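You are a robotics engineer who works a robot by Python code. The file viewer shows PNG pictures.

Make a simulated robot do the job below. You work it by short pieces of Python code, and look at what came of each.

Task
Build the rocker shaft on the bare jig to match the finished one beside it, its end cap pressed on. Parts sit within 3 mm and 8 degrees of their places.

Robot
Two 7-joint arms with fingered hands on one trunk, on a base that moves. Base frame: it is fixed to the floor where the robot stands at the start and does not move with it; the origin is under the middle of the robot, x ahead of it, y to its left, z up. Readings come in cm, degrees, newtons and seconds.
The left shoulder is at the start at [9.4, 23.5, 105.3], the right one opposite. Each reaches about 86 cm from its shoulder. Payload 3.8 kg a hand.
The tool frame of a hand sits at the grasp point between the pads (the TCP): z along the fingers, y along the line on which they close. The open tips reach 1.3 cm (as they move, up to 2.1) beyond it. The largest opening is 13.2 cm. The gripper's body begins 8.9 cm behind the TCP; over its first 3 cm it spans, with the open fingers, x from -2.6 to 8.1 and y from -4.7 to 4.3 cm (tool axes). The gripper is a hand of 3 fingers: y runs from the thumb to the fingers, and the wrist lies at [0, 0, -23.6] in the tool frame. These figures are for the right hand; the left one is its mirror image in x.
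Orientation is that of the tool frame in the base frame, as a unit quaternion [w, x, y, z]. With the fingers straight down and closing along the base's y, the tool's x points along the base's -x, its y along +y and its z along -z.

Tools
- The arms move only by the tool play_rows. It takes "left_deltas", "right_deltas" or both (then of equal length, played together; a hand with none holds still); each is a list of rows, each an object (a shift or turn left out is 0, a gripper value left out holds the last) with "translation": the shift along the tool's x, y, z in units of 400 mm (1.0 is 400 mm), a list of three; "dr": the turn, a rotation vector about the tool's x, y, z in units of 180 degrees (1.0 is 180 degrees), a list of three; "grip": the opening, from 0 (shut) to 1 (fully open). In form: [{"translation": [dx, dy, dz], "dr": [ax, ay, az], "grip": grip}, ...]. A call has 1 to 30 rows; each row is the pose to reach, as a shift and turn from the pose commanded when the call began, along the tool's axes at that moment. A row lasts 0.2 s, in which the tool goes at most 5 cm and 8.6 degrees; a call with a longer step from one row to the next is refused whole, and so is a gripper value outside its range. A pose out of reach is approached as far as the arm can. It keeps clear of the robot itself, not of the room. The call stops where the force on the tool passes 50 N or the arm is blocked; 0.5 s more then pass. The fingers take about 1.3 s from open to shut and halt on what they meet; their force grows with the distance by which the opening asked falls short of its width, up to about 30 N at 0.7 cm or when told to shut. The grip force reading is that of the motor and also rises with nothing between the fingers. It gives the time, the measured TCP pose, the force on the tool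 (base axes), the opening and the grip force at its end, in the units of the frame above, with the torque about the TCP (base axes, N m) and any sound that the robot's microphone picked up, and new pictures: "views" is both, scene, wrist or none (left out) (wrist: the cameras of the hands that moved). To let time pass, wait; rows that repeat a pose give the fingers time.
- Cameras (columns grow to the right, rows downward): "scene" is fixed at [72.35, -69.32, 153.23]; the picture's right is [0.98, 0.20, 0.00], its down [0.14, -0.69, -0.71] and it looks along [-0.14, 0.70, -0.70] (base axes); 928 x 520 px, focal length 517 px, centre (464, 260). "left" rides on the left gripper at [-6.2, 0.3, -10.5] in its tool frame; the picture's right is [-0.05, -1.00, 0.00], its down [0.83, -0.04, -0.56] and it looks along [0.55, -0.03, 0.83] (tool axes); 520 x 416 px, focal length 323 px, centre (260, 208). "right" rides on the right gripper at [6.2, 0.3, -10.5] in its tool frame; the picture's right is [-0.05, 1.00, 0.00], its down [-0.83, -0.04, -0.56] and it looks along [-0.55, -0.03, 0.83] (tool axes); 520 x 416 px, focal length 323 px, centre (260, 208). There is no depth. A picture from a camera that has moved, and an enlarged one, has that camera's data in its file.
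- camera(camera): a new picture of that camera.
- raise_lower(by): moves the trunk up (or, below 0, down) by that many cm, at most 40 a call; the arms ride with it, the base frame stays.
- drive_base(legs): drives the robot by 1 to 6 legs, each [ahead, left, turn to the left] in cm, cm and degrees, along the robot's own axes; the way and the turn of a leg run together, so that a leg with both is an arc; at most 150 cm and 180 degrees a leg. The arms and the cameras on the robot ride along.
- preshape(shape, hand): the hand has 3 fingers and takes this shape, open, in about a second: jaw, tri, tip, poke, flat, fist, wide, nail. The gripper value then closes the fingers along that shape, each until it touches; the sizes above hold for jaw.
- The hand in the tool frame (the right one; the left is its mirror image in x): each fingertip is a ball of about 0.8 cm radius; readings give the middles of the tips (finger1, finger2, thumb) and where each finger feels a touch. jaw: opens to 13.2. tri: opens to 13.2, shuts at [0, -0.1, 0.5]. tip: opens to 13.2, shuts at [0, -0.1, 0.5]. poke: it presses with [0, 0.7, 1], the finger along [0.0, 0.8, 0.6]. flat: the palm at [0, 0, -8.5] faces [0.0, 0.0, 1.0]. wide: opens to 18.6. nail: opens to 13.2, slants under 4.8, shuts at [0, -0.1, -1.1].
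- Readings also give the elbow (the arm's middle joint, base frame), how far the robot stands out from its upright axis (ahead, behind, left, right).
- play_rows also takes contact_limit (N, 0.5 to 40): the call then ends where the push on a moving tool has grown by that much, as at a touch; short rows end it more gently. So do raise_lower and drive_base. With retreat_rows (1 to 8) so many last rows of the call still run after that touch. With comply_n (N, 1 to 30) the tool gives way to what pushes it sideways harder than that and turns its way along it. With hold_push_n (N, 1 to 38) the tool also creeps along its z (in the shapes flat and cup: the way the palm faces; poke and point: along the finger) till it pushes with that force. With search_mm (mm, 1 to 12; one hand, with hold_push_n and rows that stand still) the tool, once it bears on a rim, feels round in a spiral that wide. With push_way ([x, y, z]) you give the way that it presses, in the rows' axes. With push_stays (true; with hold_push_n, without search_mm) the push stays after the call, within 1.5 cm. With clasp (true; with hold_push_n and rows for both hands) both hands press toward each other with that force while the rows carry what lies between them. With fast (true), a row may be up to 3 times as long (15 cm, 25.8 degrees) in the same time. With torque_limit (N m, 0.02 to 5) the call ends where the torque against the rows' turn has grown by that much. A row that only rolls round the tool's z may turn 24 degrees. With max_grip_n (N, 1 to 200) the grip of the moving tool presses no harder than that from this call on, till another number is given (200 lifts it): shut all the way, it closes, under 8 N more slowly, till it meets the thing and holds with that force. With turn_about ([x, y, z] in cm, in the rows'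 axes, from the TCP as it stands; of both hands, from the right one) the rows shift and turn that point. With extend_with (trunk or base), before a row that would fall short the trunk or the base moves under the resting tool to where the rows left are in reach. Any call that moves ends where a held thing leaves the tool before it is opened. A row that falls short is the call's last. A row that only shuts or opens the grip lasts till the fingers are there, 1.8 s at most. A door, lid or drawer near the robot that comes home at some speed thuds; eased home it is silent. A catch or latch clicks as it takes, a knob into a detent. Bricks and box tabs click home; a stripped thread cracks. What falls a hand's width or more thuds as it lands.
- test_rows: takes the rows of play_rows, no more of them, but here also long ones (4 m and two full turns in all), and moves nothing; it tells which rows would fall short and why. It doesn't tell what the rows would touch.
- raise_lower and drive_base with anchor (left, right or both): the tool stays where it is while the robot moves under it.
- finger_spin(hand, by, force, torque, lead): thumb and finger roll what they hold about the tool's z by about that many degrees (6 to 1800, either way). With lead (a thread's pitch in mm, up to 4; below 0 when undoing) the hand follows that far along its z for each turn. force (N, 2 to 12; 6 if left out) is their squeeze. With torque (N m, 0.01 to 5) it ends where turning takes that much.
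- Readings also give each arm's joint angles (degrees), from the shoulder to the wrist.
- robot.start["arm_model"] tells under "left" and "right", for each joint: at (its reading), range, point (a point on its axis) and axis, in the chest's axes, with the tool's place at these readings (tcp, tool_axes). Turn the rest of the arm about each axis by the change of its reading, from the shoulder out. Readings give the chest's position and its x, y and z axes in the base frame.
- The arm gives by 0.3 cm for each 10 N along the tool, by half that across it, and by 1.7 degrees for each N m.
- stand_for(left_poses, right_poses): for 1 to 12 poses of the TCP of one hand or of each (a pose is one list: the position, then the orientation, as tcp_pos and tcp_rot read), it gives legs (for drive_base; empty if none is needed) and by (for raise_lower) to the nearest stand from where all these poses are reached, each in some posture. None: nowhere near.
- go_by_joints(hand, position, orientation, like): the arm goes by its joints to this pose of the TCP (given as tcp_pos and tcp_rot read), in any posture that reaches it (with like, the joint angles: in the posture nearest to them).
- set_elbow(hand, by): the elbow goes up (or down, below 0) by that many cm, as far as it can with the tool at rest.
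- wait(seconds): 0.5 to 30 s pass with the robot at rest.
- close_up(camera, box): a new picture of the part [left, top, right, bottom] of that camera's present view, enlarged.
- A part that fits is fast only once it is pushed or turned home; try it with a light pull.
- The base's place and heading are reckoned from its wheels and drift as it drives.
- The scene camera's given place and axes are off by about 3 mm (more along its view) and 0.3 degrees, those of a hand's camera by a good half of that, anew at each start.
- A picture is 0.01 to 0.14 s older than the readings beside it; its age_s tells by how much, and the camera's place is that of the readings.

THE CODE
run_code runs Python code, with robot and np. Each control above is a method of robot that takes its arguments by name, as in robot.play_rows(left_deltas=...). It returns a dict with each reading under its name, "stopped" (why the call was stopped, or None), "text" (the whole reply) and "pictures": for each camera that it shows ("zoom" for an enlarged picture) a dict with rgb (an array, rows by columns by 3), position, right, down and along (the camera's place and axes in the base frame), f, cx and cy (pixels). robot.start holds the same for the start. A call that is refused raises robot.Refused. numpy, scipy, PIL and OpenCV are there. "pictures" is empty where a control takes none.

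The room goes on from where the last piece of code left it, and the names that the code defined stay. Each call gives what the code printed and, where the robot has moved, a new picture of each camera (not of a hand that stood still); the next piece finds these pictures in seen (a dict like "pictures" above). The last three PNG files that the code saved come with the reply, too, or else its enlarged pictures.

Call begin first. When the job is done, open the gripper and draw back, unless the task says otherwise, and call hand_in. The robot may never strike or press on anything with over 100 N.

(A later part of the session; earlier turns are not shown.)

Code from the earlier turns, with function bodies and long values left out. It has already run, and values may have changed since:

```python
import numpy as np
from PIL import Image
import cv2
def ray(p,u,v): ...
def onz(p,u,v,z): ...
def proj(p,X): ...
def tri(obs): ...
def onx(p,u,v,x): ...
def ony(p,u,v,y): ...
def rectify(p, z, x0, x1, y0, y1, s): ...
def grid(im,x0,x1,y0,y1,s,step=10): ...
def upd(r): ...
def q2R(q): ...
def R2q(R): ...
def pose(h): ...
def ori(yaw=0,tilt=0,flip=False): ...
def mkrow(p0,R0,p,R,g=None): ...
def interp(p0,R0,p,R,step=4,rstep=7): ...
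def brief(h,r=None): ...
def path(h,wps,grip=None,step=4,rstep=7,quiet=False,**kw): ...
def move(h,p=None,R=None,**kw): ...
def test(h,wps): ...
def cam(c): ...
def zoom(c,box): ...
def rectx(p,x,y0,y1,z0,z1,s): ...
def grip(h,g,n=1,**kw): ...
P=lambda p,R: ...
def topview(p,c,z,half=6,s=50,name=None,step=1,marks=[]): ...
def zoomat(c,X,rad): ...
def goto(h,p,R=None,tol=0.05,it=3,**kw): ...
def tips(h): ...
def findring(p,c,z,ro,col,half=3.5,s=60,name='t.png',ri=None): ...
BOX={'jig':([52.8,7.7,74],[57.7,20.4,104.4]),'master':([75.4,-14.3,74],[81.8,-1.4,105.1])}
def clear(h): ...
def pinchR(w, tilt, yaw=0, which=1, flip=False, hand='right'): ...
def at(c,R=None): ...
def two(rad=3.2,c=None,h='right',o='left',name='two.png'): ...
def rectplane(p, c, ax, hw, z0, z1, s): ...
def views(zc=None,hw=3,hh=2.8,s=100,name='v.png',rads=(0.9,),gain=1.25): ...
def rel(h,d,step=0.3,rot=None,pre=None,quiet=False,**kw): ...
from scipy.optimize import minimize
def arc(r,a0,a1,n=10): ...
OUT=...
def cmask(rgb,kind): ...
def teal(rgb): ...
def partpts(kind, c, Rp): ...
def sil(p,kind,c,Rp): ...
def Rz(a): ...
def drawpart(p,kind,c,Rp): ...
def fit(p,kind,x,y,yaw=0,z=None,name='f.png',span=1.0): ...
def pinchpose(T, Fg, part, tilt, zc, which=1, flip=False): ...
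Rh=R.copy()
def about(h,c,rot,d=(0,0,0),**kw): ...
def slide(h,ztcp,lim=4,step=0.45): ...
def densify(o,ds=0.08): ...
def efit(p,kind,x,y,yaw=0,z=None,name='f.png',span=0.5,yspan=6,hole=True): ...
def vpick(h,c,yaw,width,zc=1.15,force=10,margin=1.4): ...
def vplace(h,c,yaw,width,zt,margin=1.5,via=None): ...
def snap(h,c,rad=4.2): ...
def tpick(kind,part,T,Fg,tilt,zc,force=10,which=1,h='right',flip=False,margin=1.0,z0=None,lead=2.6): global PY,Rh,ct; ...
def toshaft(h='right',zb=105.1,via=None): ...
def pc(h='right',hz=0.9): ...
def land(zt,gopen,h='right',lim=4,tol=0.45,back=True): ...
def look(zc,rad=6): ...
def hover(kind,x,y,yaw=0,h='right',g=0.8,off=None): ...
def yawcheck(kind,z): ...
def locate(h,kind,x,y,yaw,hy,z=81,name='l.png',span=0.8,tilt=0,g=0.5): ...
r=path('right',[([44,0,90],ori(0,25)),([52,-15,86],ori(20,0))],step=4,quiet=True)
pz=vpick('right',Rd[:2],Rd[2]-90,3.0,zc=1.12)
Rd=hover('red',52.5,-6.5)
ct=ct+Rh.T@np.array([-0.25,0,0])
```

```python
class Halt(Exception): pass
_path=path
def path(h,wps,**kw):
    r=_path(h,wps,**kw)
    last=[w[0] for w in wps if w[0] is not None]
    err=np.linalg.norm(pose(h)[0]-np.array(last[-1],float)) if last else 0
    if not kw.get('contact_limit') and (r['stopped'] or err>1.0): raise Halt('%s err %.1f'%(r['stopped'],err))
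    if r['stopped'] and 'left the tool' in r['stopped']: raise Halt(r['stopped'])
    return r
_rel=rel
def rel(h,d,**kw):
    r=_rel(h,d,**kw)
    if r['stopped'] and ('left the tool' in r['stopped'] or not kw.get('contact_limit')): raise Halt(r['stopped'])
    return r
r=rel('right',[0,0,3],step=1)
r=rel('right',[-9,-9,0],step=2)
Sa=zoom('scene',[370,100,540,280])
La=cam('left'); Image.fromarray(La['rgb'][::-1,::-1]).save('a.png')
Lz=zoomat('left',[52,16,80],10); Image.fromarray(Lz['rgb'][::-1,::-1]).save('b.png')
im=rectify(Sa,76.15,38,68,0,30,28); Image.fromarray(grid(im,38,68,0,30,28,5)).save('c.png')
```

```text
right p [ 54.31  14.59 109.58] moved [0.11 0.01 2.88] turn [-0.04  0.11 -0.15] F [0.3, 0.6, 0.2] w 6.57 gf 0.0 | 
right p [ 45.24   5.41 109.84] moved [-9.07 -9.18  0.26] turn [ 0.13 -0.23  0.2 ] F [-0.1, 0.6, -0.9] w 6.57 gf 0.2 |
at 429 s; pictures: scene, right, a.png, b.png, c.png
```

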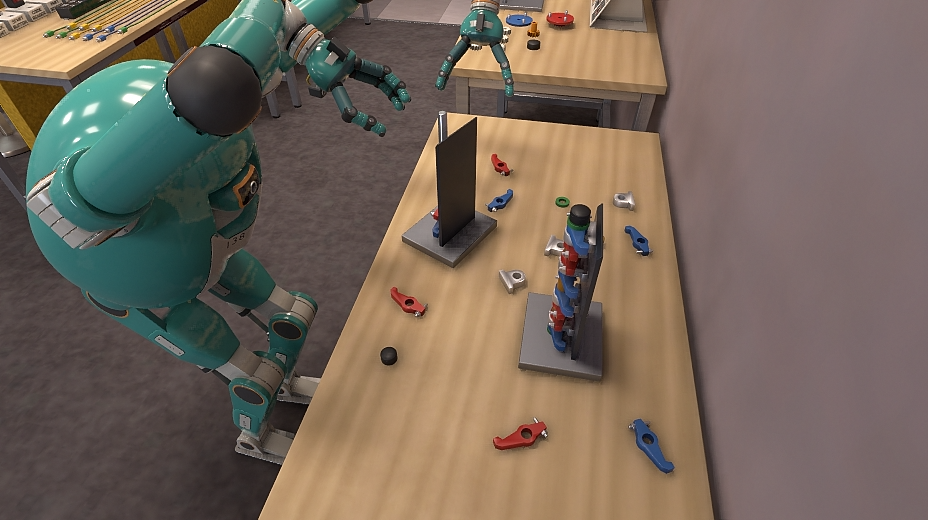

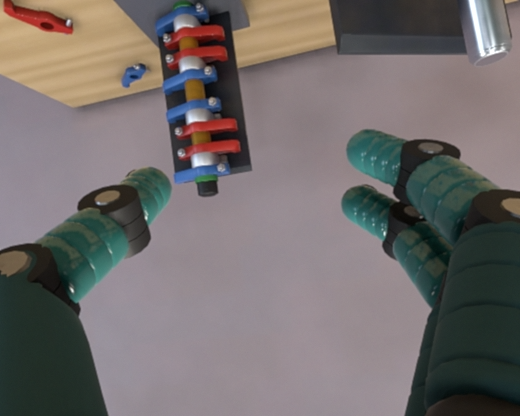

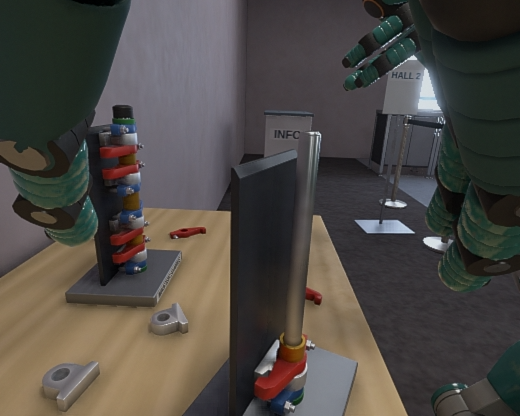

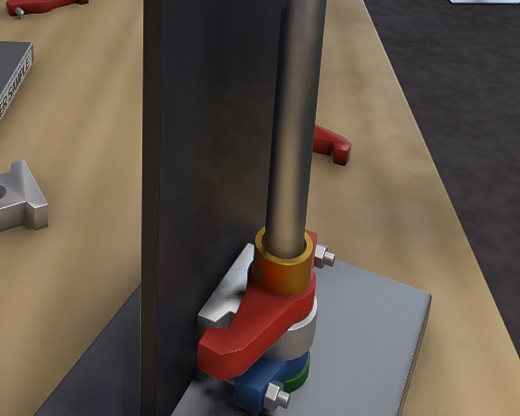

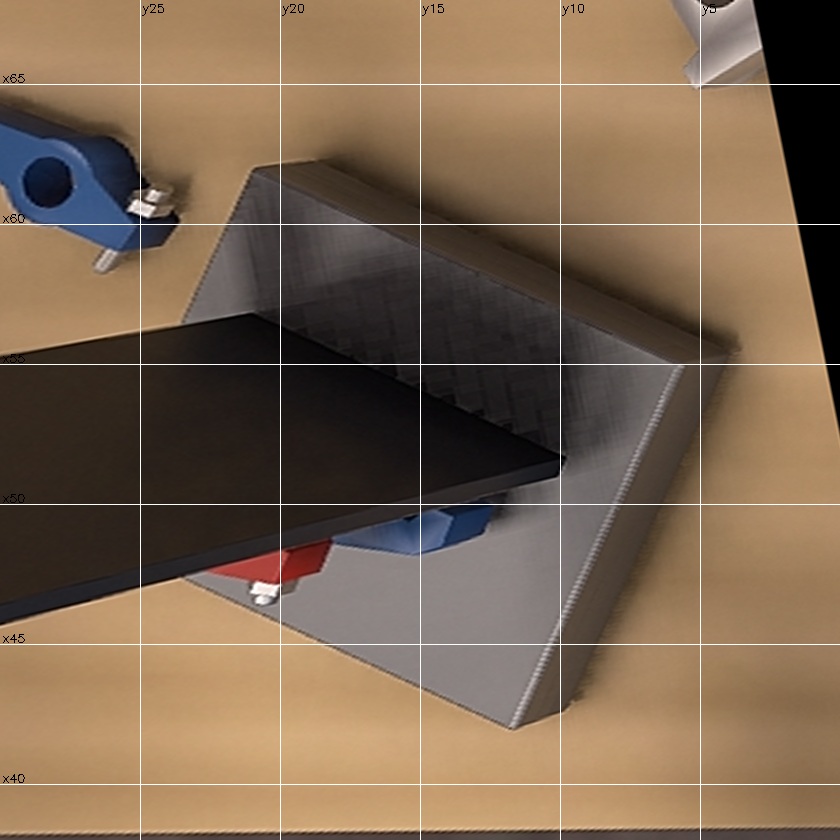

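```python
r=path('right',[([40,0,98],ori(-10,30)),([39,10,86],ori(-24,5))],grip=0.0,step=3)
r=grip('right',0.0,max_grip_n=15)
Rp_=cam('right')
im=rectify(Rp_,76.15,38,60,2,32,30); Image.fromarray(grid(im,38,60,2,32,30,5)).save('c.png')
```

```text
right p [38.98 10.09 85.93] z [ 0.08 -0.04 -1.  ] y [ 0.41  0.91 -0.  ] F [-0.1, 0.7, -1.0] w 0.03 gf 5.4 J [127.9, 24.8, -79.5, 100.2, 95.3, -87.9, 36.8] el [40.76, -18.83, 111.59] stop None
at 433 s; pictures: scene, right, c.png
```

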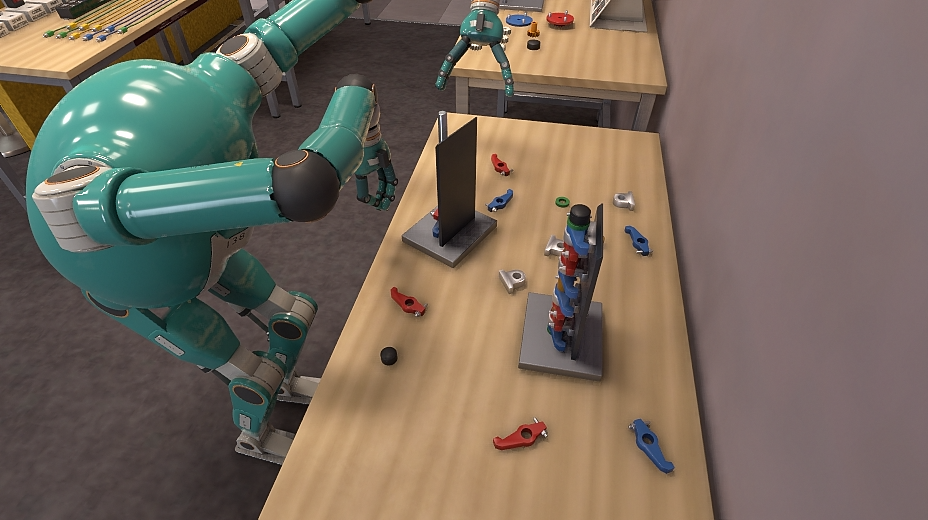

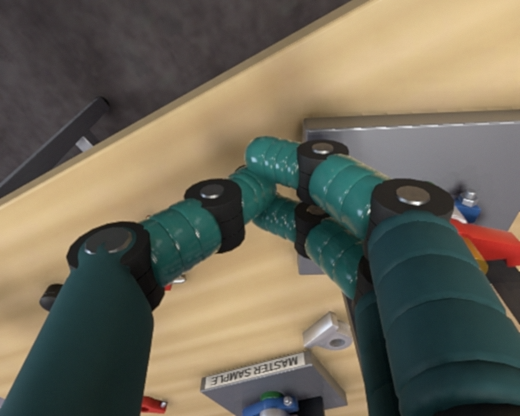

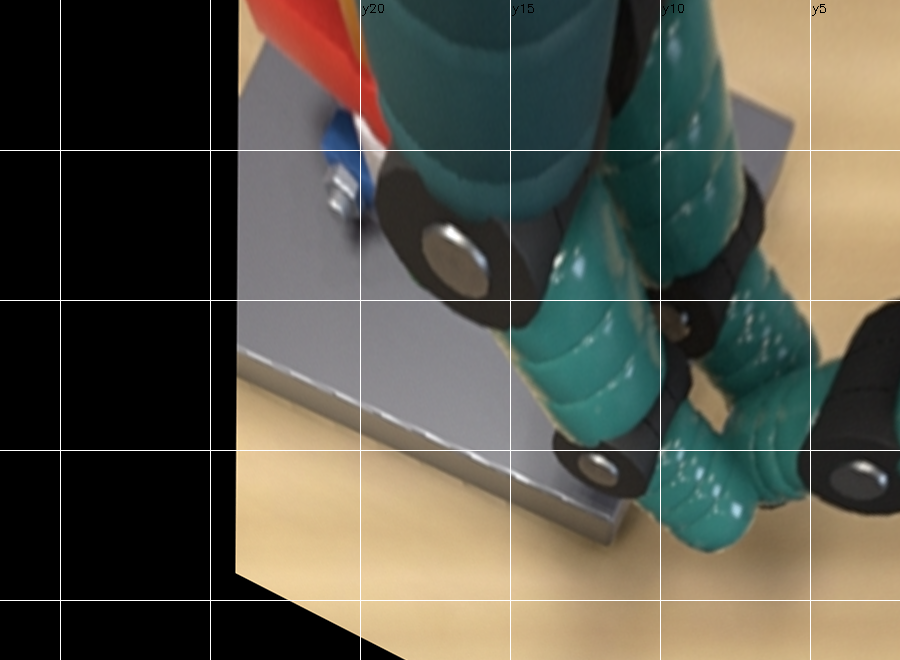

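```python
A0=np.array([42.67,11.6]); A1=np.array([47.9,5.25]); y0_,y1_=-24.8,0.4
Q=Rz(y1_-y0_)[:2,:2]; COR=np.linalg.solve(np.eye(2)-Q,A1-Q@A0); print(COR)
def jigtcp(t,off=-2.0):
    yw=y0_+(y1_-y0_)*t; A=COR+Rz(yw-y0_)[:2,:2]@(A0-COR)
    return np.r_[A+Rz(yw)[:2,:2]@[off,1.6],75.85],ori(yw,0)
p,R=jigtcp(0,-3.0)
r=move('right',p+[0,0,3],R,step=2); r=move('right',p,R,step=0.4,contact_limit=5); clear('right')
r=path('right',[jigtcp(t) for t in (0,0.1,0.2,0.3)],step=0.3,rstep=1,contact_limit=35)
print(r.get('right_touch'))
def jigview():
    Sa=zoom('scene',[370,150,540,290]); im=rectify(Sa,76.15,38,68,0,30,24); Image.fromarray(grid(im,38,68,0,30,24,5)).save('c.png')
jigview()
```

```text
[59.49 20.12]
right p [40.41 14.35 79.09] z [-0. -0. -1.] y [ 0.42  0.91 -0.  ] F [0.1, -0.5, -0.1] w 0.03 gf 15.4 J [121.0, 16.6, -82.3, 86.8, 91.5, -82.9, 30.6] el [40.49, -15.4, 106.23] stop None
right p [40.64 14.44 75.68] z [ 0.  0. -1.] y [0.42 0.91 0.  ] F [0.1, -0.3, -0.7] w 0.03 gf 14.7 J [118.0, 15.5, -84.3, 85.5, 88.5, -80.7, 30.1] el [40.56, -15.14, 104.21] stop None
  clear {'jig': (7.2, 'fore'), 'master': (28.9, 'upper')}
!! stopped: None err 1.05
right p [41.67 12.17 76.1 ] z [-0.01  0.01 -1.  ] y [0.28 0.96 0.  ] F [-15.9, 13.1, -0.1] w 0.03 gf 15.0 J [117.2, 19.9, -84.4, 88.2, 89.4, -79.8, 20.1] el [41.44, -17.57, 104.83] stop None
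[None, [-1.61, 0.93, 0.45], None]
at 440 s; pictures: scene, right, c.png
```

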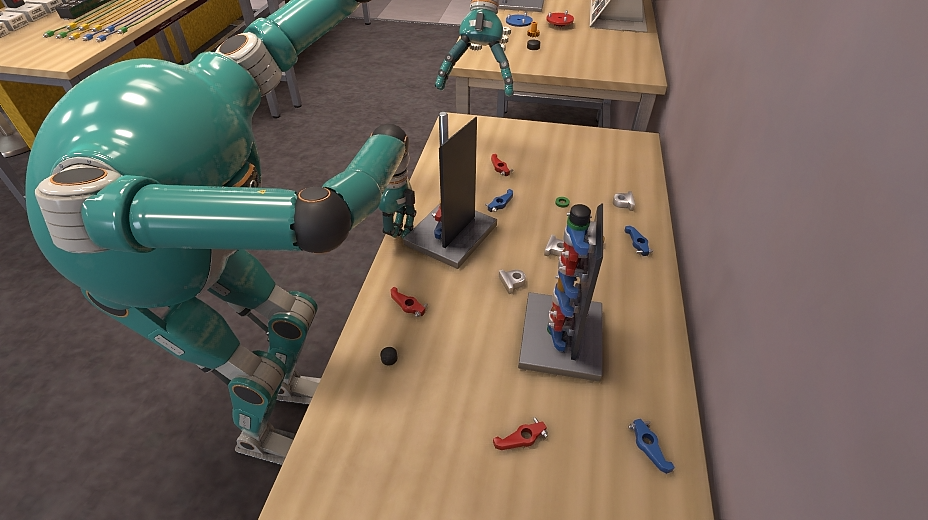

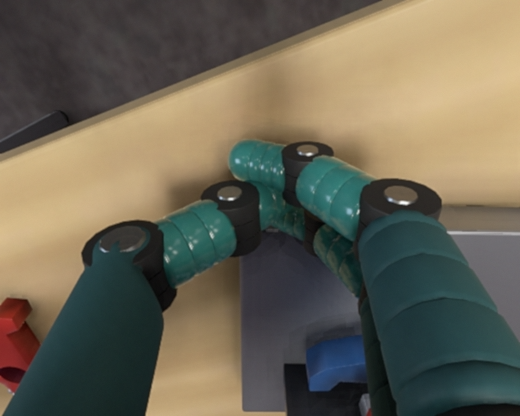

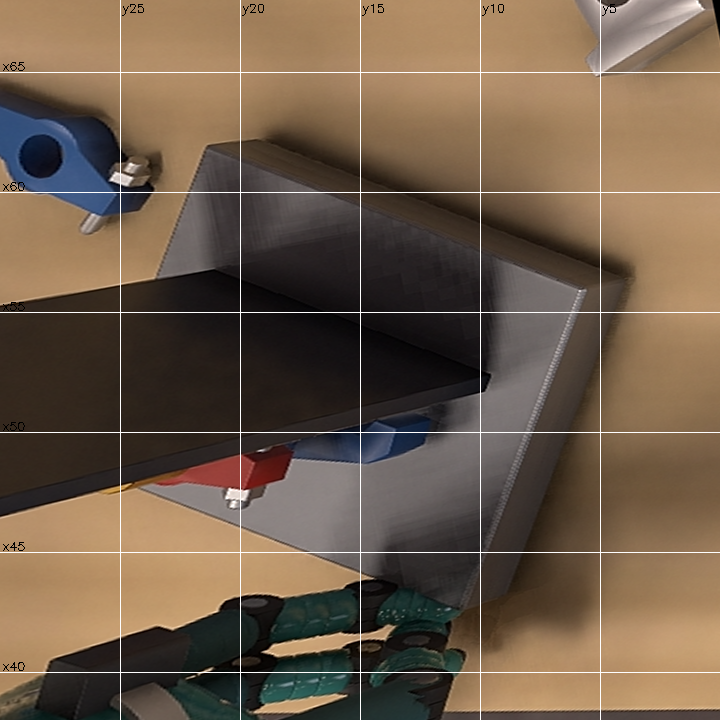

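```python
r=path('right',[jigtcp(t) for t in (0.3,0.4,0.5,0.6)],step=0.3,rstep=1,contact_limit=25)
print(r.get('right_touch')); jigview()
```

```text
right p [43.56  9.37 75.79] z [ 0.01  0.   -1.  ] y [0.16 0.99 0.  ] F [-19.4, 11.1, 2.6] w 0.03 gf 14.8 J [116.3, 24.3, -84.8, 90.8, 88.1, -79.6, 11.1] el [41.48, -19.91, 104.54] stop None
[None, [-1.67, 1.22, 0.21], None]
at 445 s; pictures: scene, right, c.png
```

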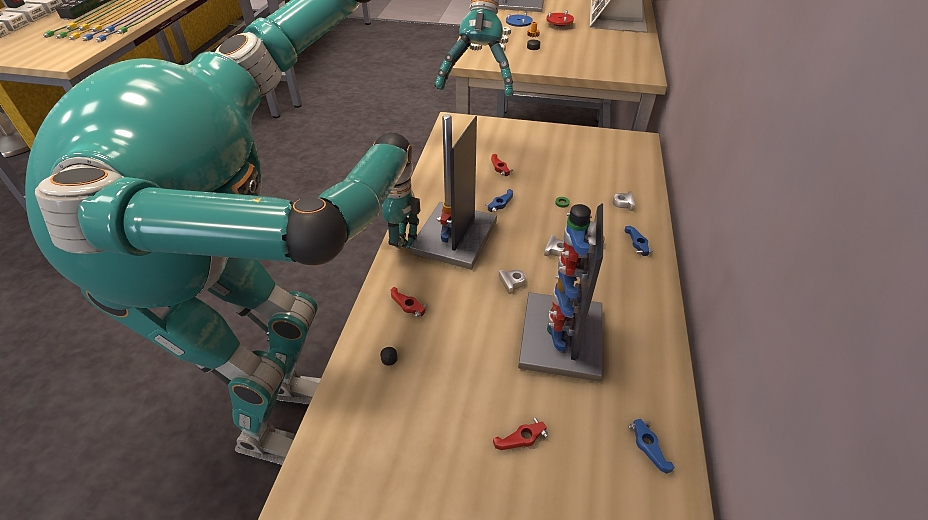

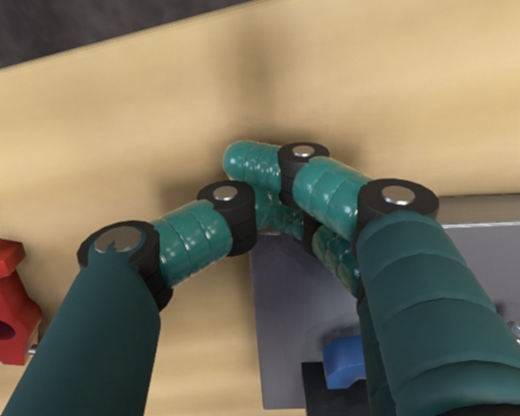

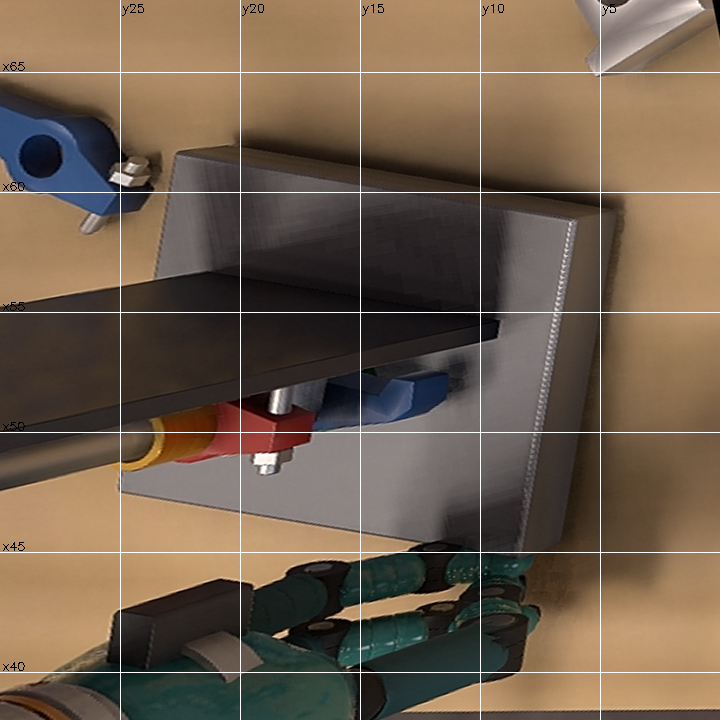

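```python
r=rel('right',[2.15,-1.45,0],step=0.2,rot=[0,0,8],contact_limit=25)
print(r.get('right_touch')); jigview()
```

```text
right p [45.52  7.68 75.88] moved [ 1.96 -1.69  0.09] turn [-0.02 -0.02  8.03] F [-24.4, 4.9, 4.2] w 0.03 gf 15.1 | 
[None, [-1.63, 1.1, 0.13], None]
at 450 s; pictures: scene, right, c.png
```

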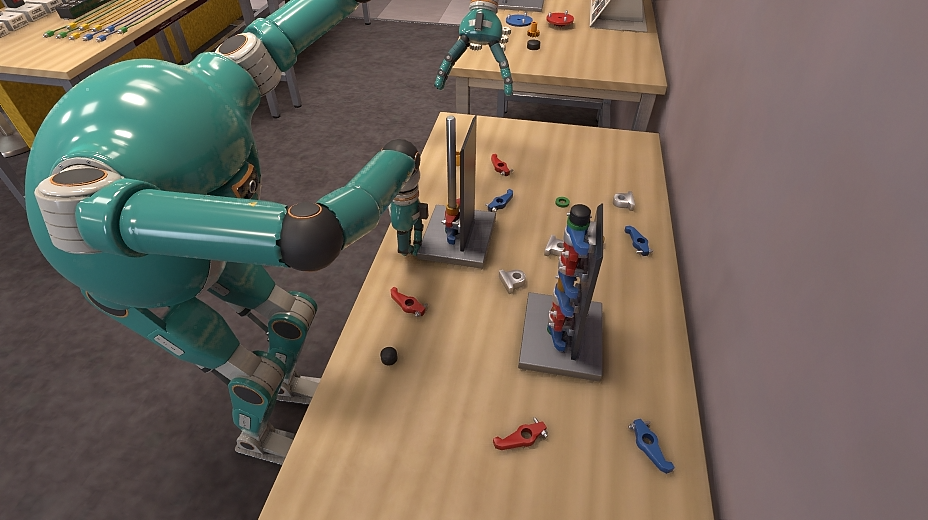

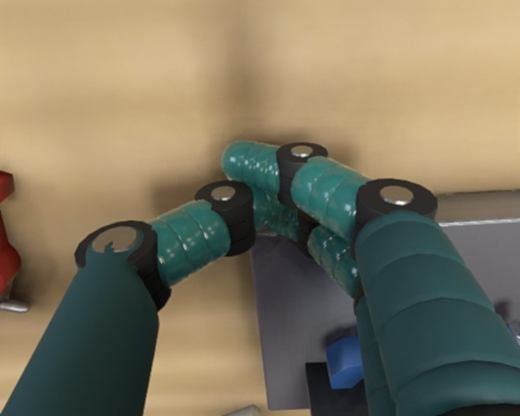

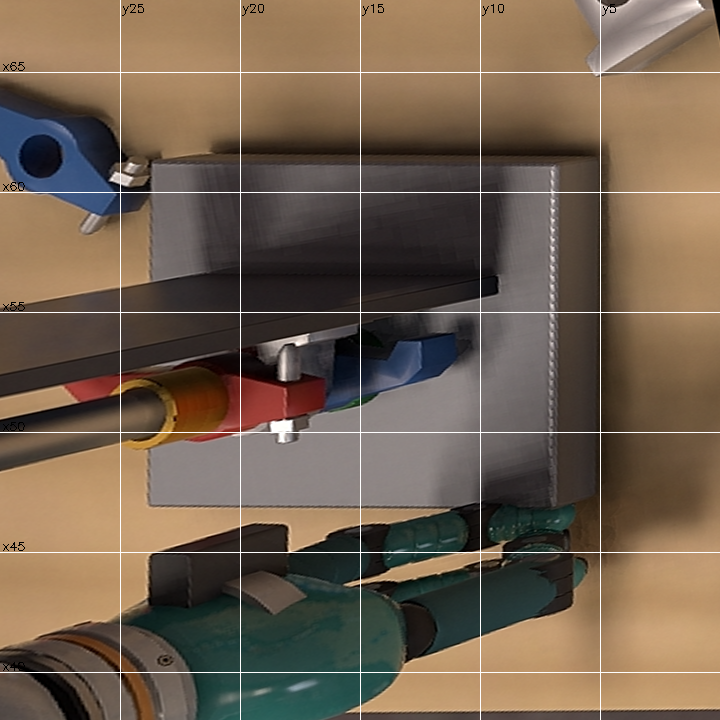

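```python
r=rel('right',[-2.8,0.3,0],step=0.3)
r=rel('right',[0,0,5],step=1.5)
r=path('right',[([42,12,90],ori(0,20)),([47,15.4,104.5],ori(0,36))],grip=0.6,step=3)
SH=np.array([53.25,15.45,104.35])
ps=views(zc=103,hw=3.6,hh=3,s=85,rads=(0.9,))
RJ=cam('right'); LJ=cam('left')
Image.fromarray(np.hstack([RJ['rgb'],LJ['rgb']])).save('a.png')
```

```text
right p [43.94  7.58 75.54] moved [-1.58 -0.1  -0.34] turn [-0.46 -0.68 -1.49] F [0.1, -0.7, 0.8] w 0.03 gf 14.0 | 
right p [44.04  7.53 80.8 ] moved [ 0.1  -0.05  5.26] turn [ 0.11 -0.    0.  ] F [0.1, 0.6, 0.1] w 0.03 gf 14.9 | 
right p [ 47.04  15.59 104.35] z [ 0.58 -0.01 -0.82] y [ 0.    1.   -0.01] F [-0.8, -0.7, -0.5] w 7.83 gf 0.1 J [149.1, 20.8, -76.9, 88.0, 84.2, -95.5, 8.6] el [36.15, -14.06, 122.84] stop None
at 459 s; pictures: scene, right, v.png, a.png
```

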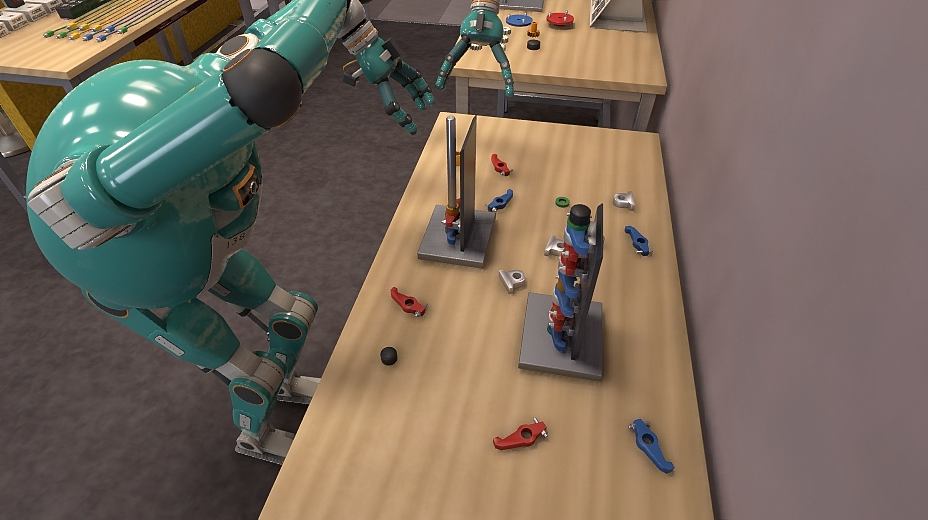

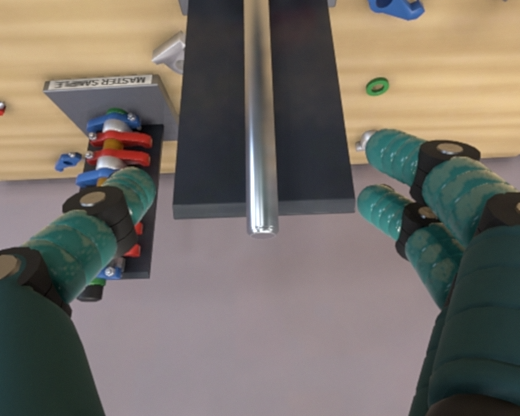

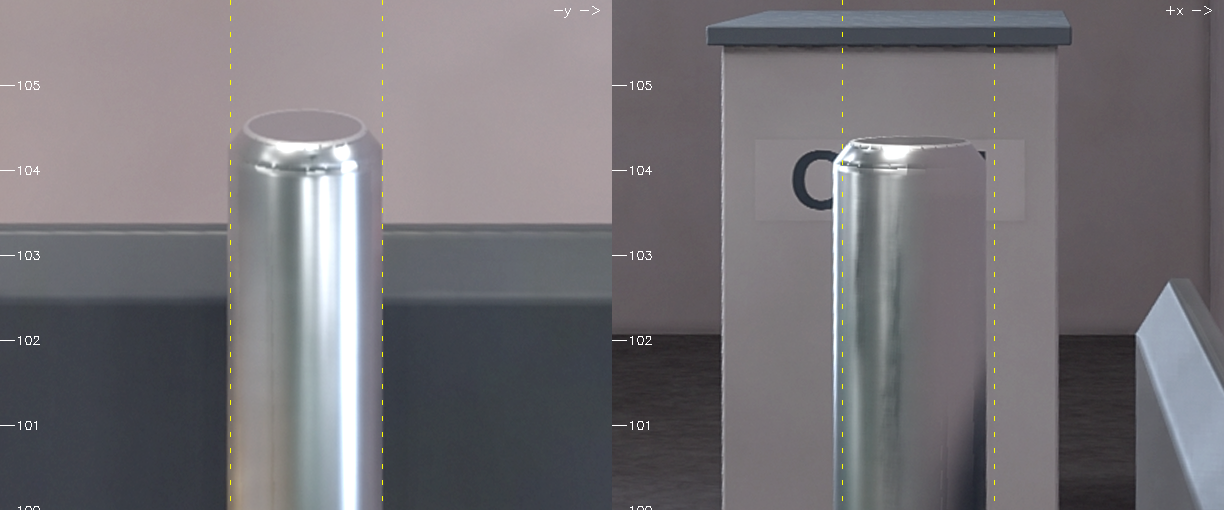

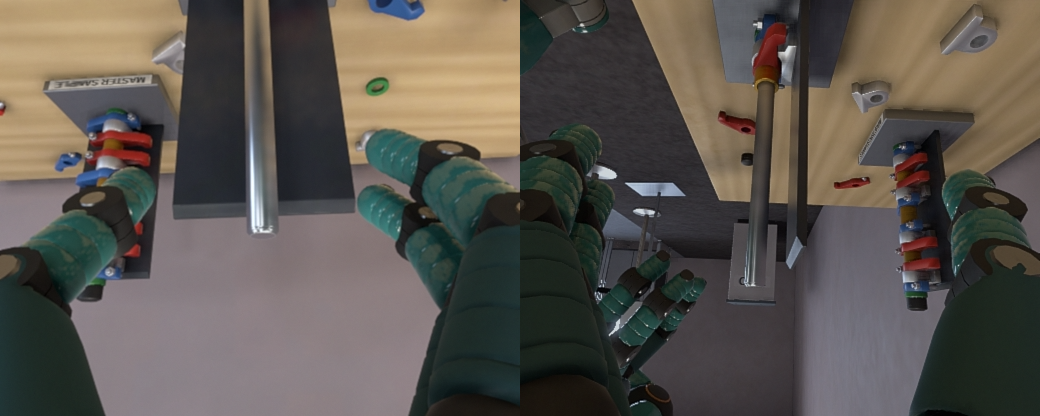

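```python
AX=np.array([53.2,15.44,0]); BOX['jig']=([52.3,9.1,74],[57.3,21.8,104.4])
r=path('right',[([44,15.4,95],ori(0,25)),([45,15.4,84],ori(0,14))],step=3); clear('right')
Rv=cam('right')
im=rectify(Rv,76.15,44,60,5,26,36); Image.fromarray(grid(im,44,60,5,26,36,5)).save('c.png')
ims=[]
for kind,z in(('blue',77.0),('red',80.15)):
    Rz_=zoomat('right',[AX[0],AX[1],z+1],5.5); v2=efit(Rz_,kind,AX[0],AX[1],0,z=z,name=None,span=0.3,yspan=9,hole=False)
    ims.append(drawpart(Rz_,kind,np.array([v2[0],v2[1],z]),Rz(v2[2]))[::-1,::-1])
Lz=zoomat('left',[AX[0],AX[1],81],5.5); v=efit(Lz,'red',AX[0],AX[1],0,z=80.15,name=None,span=0.3,yspan=9,hole=False)
ims.append(drawpart(Lz,'red',np.array([v[0],v[1],80.15]),Rz(v[2]))[::-1,::-1])
Image.fromarray(np.hstack(ims)).save('v.png')
```

```text
right p [44.97 15.26 83.81] z [ 0.24  0.   -0.97] y [-0.  1.  0.] F [0.4, -0.3, 0.8] w 7.83 gf 0.1 J [128.0, 17.0, -83.1, 87.7, 84.1, -83.8, 9.0] el [40.02, -14.3, 110.55] stop None
  clear {'jig': (5.1, 'hand'), 'master': (29.8, 'upper')}
efit blue [53.4  15.49  3.56] score 0.50
efit red [54.04 15.7   0.11] score 0.67
efit red [53.13 15.41 -0.83] score 0.84
at 461 s; pictures: scene, right, c.png, v.png
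```

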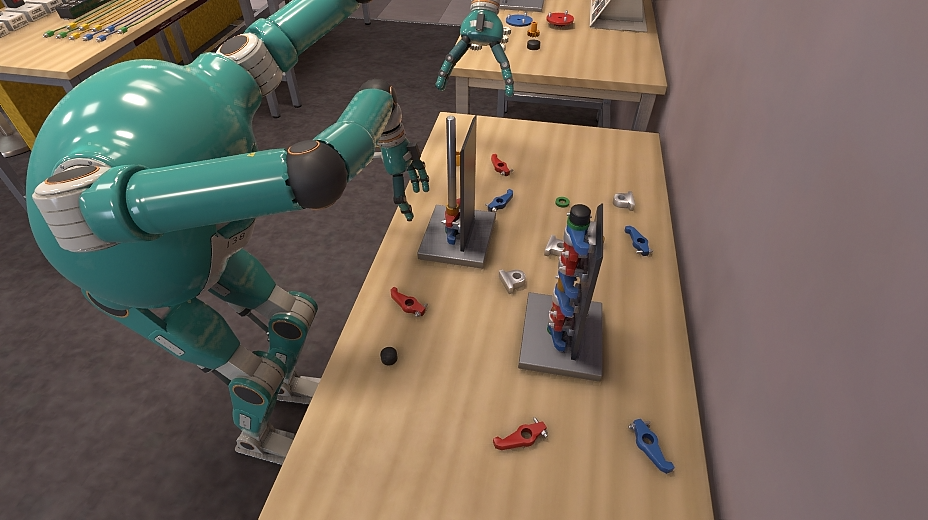

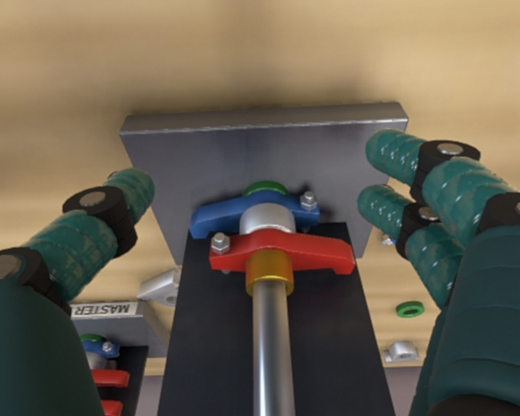

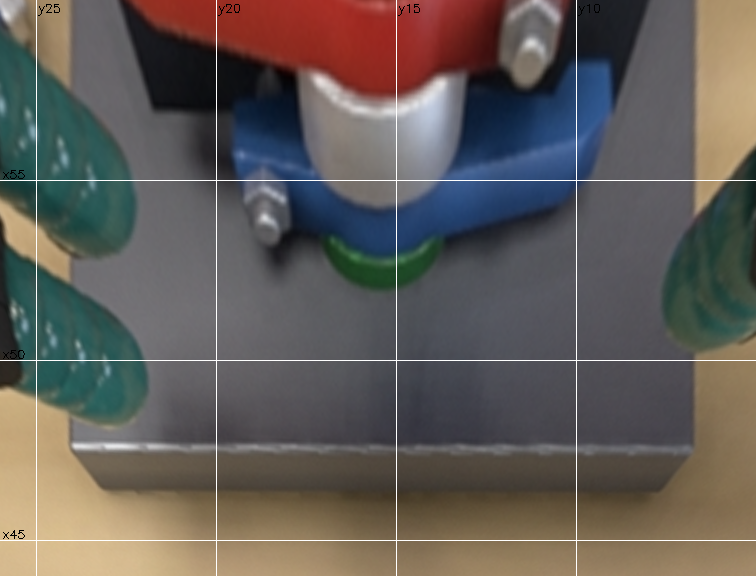

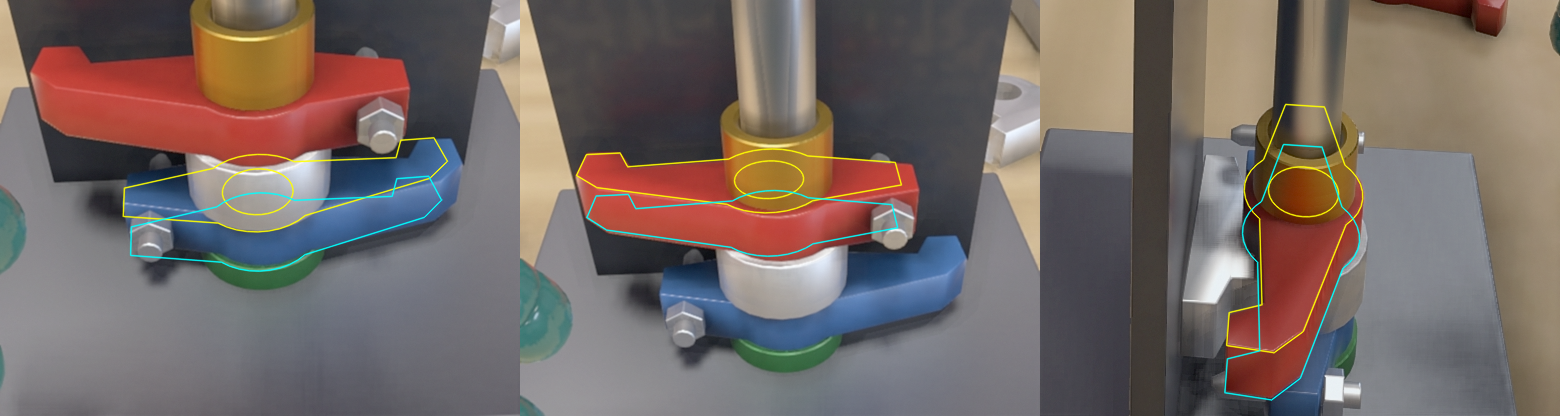

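```python
def fixcam(c,p):
    p=dict(p)
    if c=='right': p['position']=np.array(p['position'])+0.3*np.array(p['along'])
    return p
def cam(c): return fixcam(c,robot.camera(camera=c)['pictures'][c])
def zoom(c,box): return fixcam(c,robot.close_up(camera=c,box=[int(b) for b in box])['pictures']['zoom'])
OUT['ped']=OUT['ped']*0.985; OUT['gold']=OUT['long']=np.array(arc(1.31,0,350,36))
def stackfit(p,kind,z,ax=None,yaw0=0):
    ax=AX if ax is None else ax
    M=cmask(p['rgb'],kind); Wt=cv2.GaussianBlur(np.where(M,1.0,-0.35).astype(np.float32),(0,0),1.2)
    def cost(v): return -float(Wt[sil(p,kind,np.array([ax[0]+v[3]*0.3,ax[1]+v[0],z+v[1]]),Rz(v[2]*10))].sum())+3000*v[3]**2
    v=np.array([0,0,yaw0/10,0.])
    for sp in (0.3,0.1): v=minimize(cost,v,method='Nelder-Mead',options={'initial_simplex':np.vstack([v,v+sp*np.eye(4)]),'xatol':0.004,'fatol':1}).x
    c=np.array([ax[0]+v[3]*0.3,ax[1]+v[0],z+v[1]]); print(kind,'bottom',c,'yaw %.1f'%(v[2]*10))
    return drawpart(p,kind,c,Rz(v[2]*10))[::-1,::-1]
Rz_=zoomat('right',[AX[0],AX[1],79.5],5.5)
Image.fromarray(np.hstack([stackfit(Rz_,'blue',77.0),stackfit(Rz_,'red',80.15)])).save('v.png')
```

```text
blue bottom [53.2  15.36 77.4 ] yaw -1.0
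red bottom [53.2  15.45 80.58] yaw -0.7
at 461 s; pictures: v.png
```

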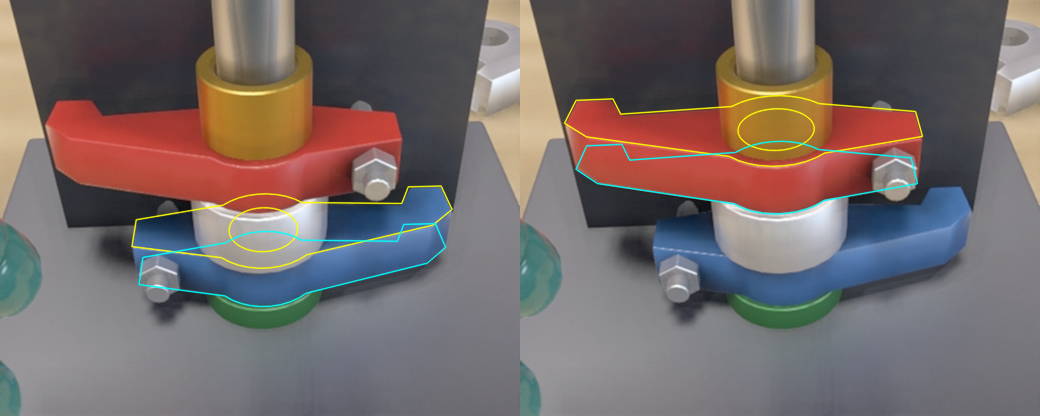

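```python
AX=np.array([53.38,15.44,0])
r=path('right',[([41,8,88],ori(0,10)),([42,-20,88],ori(0,0)),([36,-34,88],ori(0,0))],step=4,grip=0.4)
r=path('left',[([50,40,98],ori(40,0)),([35,46,92],ori(0,0)),([22,48,90],ori(0,0))],grip=0.3)
print(r['stands out'],r['chest position'],r['robot x, y, heading'])
```

```text
right p [ 36.38 -33.67  88.14] z [ 0.   -0.01 -1.  ] y [-0.01  1.   -0.01] F [-0.4, -0.1, -0.1] w 5.25 gf 0.0 J [109.3, 111.1, -74.9, 134.5, 104.9, -83.0, -41.4] el [14.59, -54.32, 114.47] stop None
!! stopped: None err 2.86
left p [24.73 47.59 90.76] z [ 0.  0. -1.] y [0. 1. 0.] F [-0.1, 0.0, -0.2] w 4.06 gf 0.0 J [125.2, 146.7, -90.2, 134.0, -74.8, 93.9, -75.8] el [-4.61, 52.07, 111.43] stop None
Traceback (most recent call last):
  File "code71", line 4, in <module>
    r=path('left',[([50,40,98],ori(40,0)),([35,46,92],ori(0,0)),([22,48,90],ori(0,0))],grip=0.3)
  File "code63", line 8, in path
    if not kw.get('contact_limit') and (r['stopped'] or err>1.0): raise Halt('%s err %.1f'%(r['stopped'],err))
                                                                  ^^^^^^^^^^^^^^^^^^^^^^^^^^^^^^^^^^^^^^^^^^^^
Halt: None err 2.9
at 469 s; pictures: scene, right, left
```

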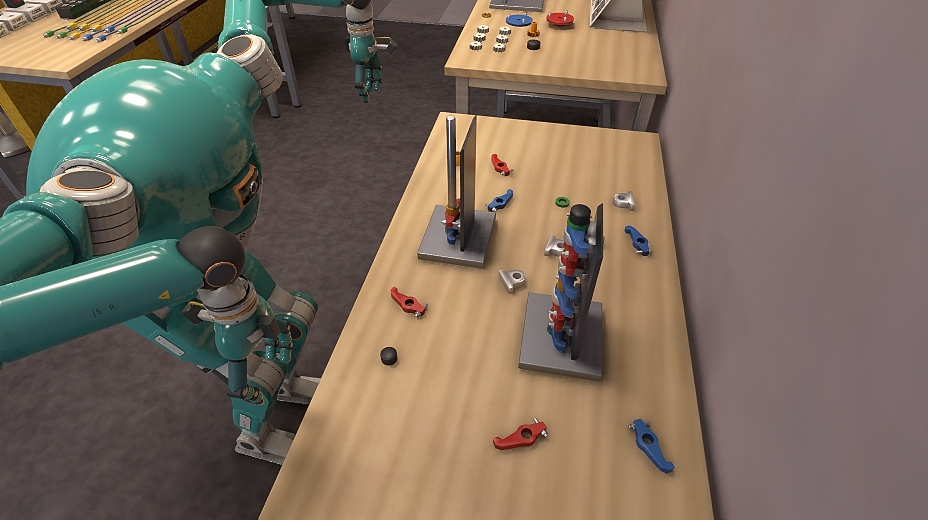

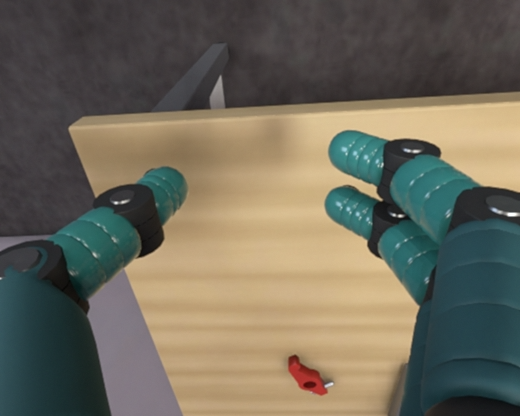

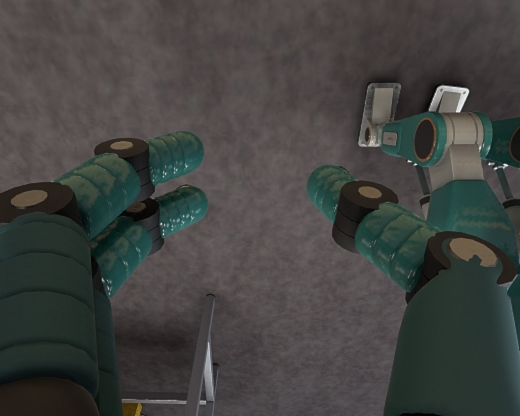

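```python
def drive(legs,**kw):
    r=upd(robot.drive_base(legs=legs,**kw)); print('base',r['robot x, y, heading'],'out',r['stands out'],'chest',r['chest position'],r['stopped'])
    if r['stopped']: raise Halt(r['stopped'])
    return r
r=drive([[0,-10,0],[15,0,0]])
clear('left'); clear('right')
```

```text
base [15.27, -9.81, 0.1] out [41.5, 28.0, 58.7, 61.7] chest [19.76, -9.98, 105.3] None
  clear {'jig': (14.8, 'cam'), 'master': (46.6, 'cam')}
  clear {'jig': (44.9, 'upper'), 'master': (33.1, 'hand')}
at 471 s; pictures: scene, right, left
```

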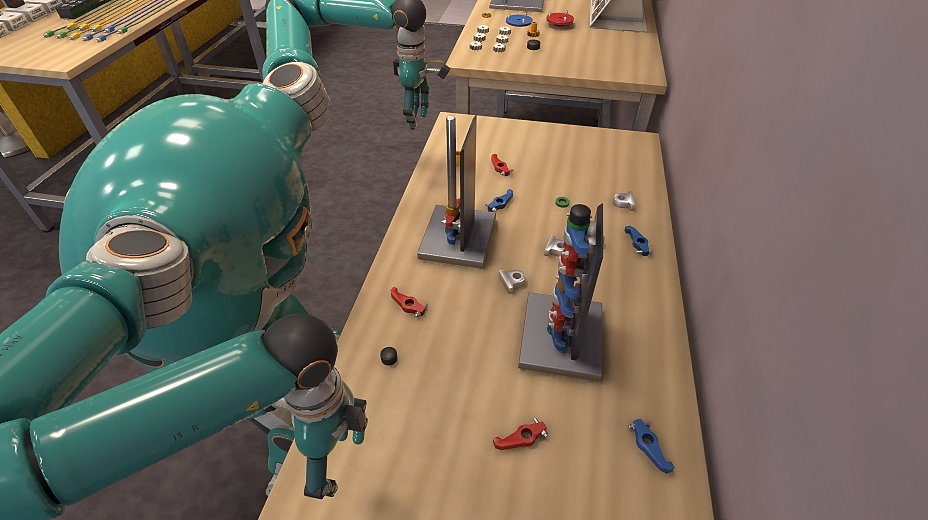

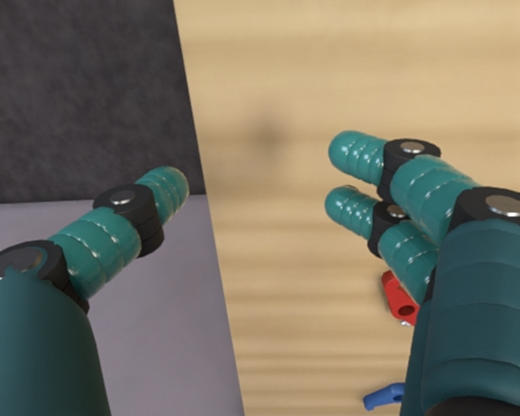

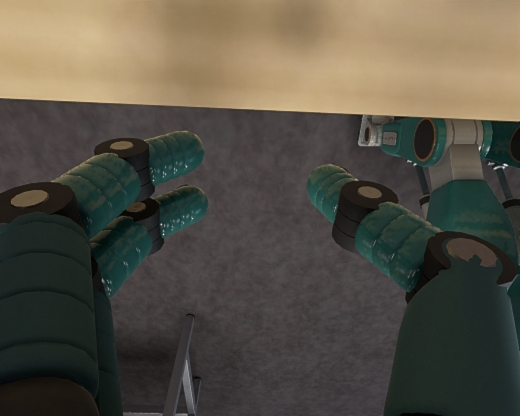

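```python
r=path('right',[([58,-28,86],ori(-10,0)),([63,-10,85],ori(-40,0))],step=3.5); clear('right')
Pp=locate('right','ped',68.8,5.2,-148,-58,z=82,g=0.55,span=1.0)
```

```text
right p [62.57 -9.86 85.12] z [-0. -0. -1.] y [ 0.65  0.76 -0.  ] F [-0.4, 0.0, -0.6] w 5.25 gf 0.0 J [120.1, 41.9, -78.2, 98.4, 96.4, -87.5, 33.1] el [56.1, -38.98, 110.04] stop None
  clear {'jig': (12.2, 'cam'), 'master': (8.1, 'hand')}
  clear {'jig': (5.3, 'cam'), 'master': (5.2, 'fore')}
efit ped [  69.3     5.04 -148.13] score 0.77
at 476 s; pictures: scene, right, l.png
```

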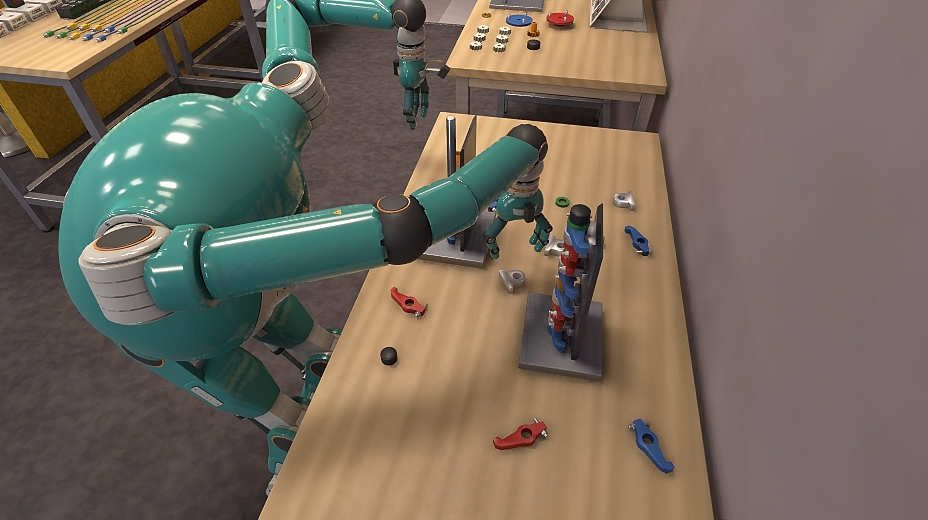

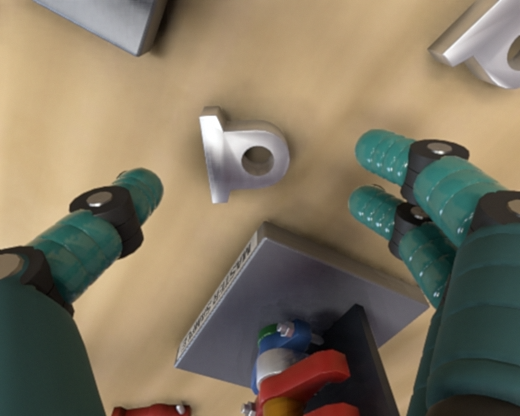

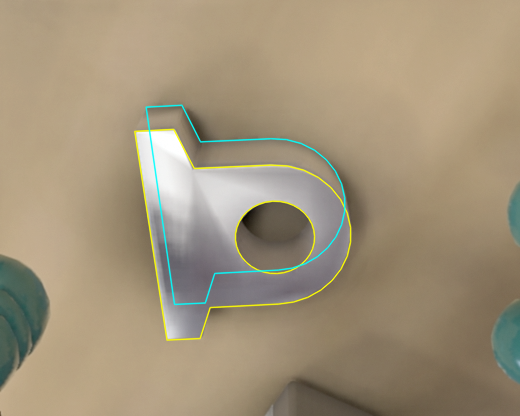

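```python
c=np.array(Pp[:2])+(Rz(Pp[2])@[0.69,0,0])[:2]
pz=vpick('right',c,Pp[2]+90,4.5); clear('right')
r=path('right',[([64,-4,80],ori(-40,0)),([60,-9,80],ori(20,0))],step=2); clear('right')
vplace('right',[58.7,-8],90,4.5,pz[2])
r=path('right',[([62,-20,84],ori(70,0))],step=3)
R3=locate('right','red',75,-28.7,120,30,g=0.7)
```

```text
right p [68.83  4.73 76.85] z [ 0.  0. -1.] y [0.85 0.53 0.01] F [-0.5, 0.5, 0.0] w 5.99 gf 0.1 J [118.7, 9.1, -81.9, 51.4, 91.5, -82.6, 35.7] el [54.64, -21.5, 104.18] stop None
right p [68.78  4.47 75.66] moved [-0.05 -0.26 -1.19] turn [0. 0. 0.] F [0.1, 0.2, -0.7] w 5.99 gf 0.1 | 
w 3.85 gf 7.0 [[1.07, 2.31, 0.63], [-0.75, 2.18, 0.46], [-0.03, -2.15, 0.42]]
right p [68.76  4.61 78.91] moved [-0.02  0.15  3.26] turn [0. 0. 0.] F [0.2, -0.5, 0.5] w 2.09 gf 10.2 | stopped in row 5 (right hand): the held thing left the tool; the comma
Traceback (most recent call last):
  File "code74", line 3, in <module>
    pz=vpick('right',c,Pp[2]+90,4.5); clear('right')
  File "code44", line 41, in vpick
    r=rel(h,[0,0,3.5],step=0.7); print(r.get(h+'_touch'))
  File "code63", line 14, in rel
    if r['stopped'] and ('left the tool' in r['stopped'] or not kw.get('contact_limit')): raise Halt(r['stopped'])
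                                                                                          ^^^^^^^^^^^^^^^^^^^^^^^^
Halt: stopped in row 5 (right hand): the held thing left the tool; the commanded pose is now the measured one
at 483 s; pictures: scene, right
```

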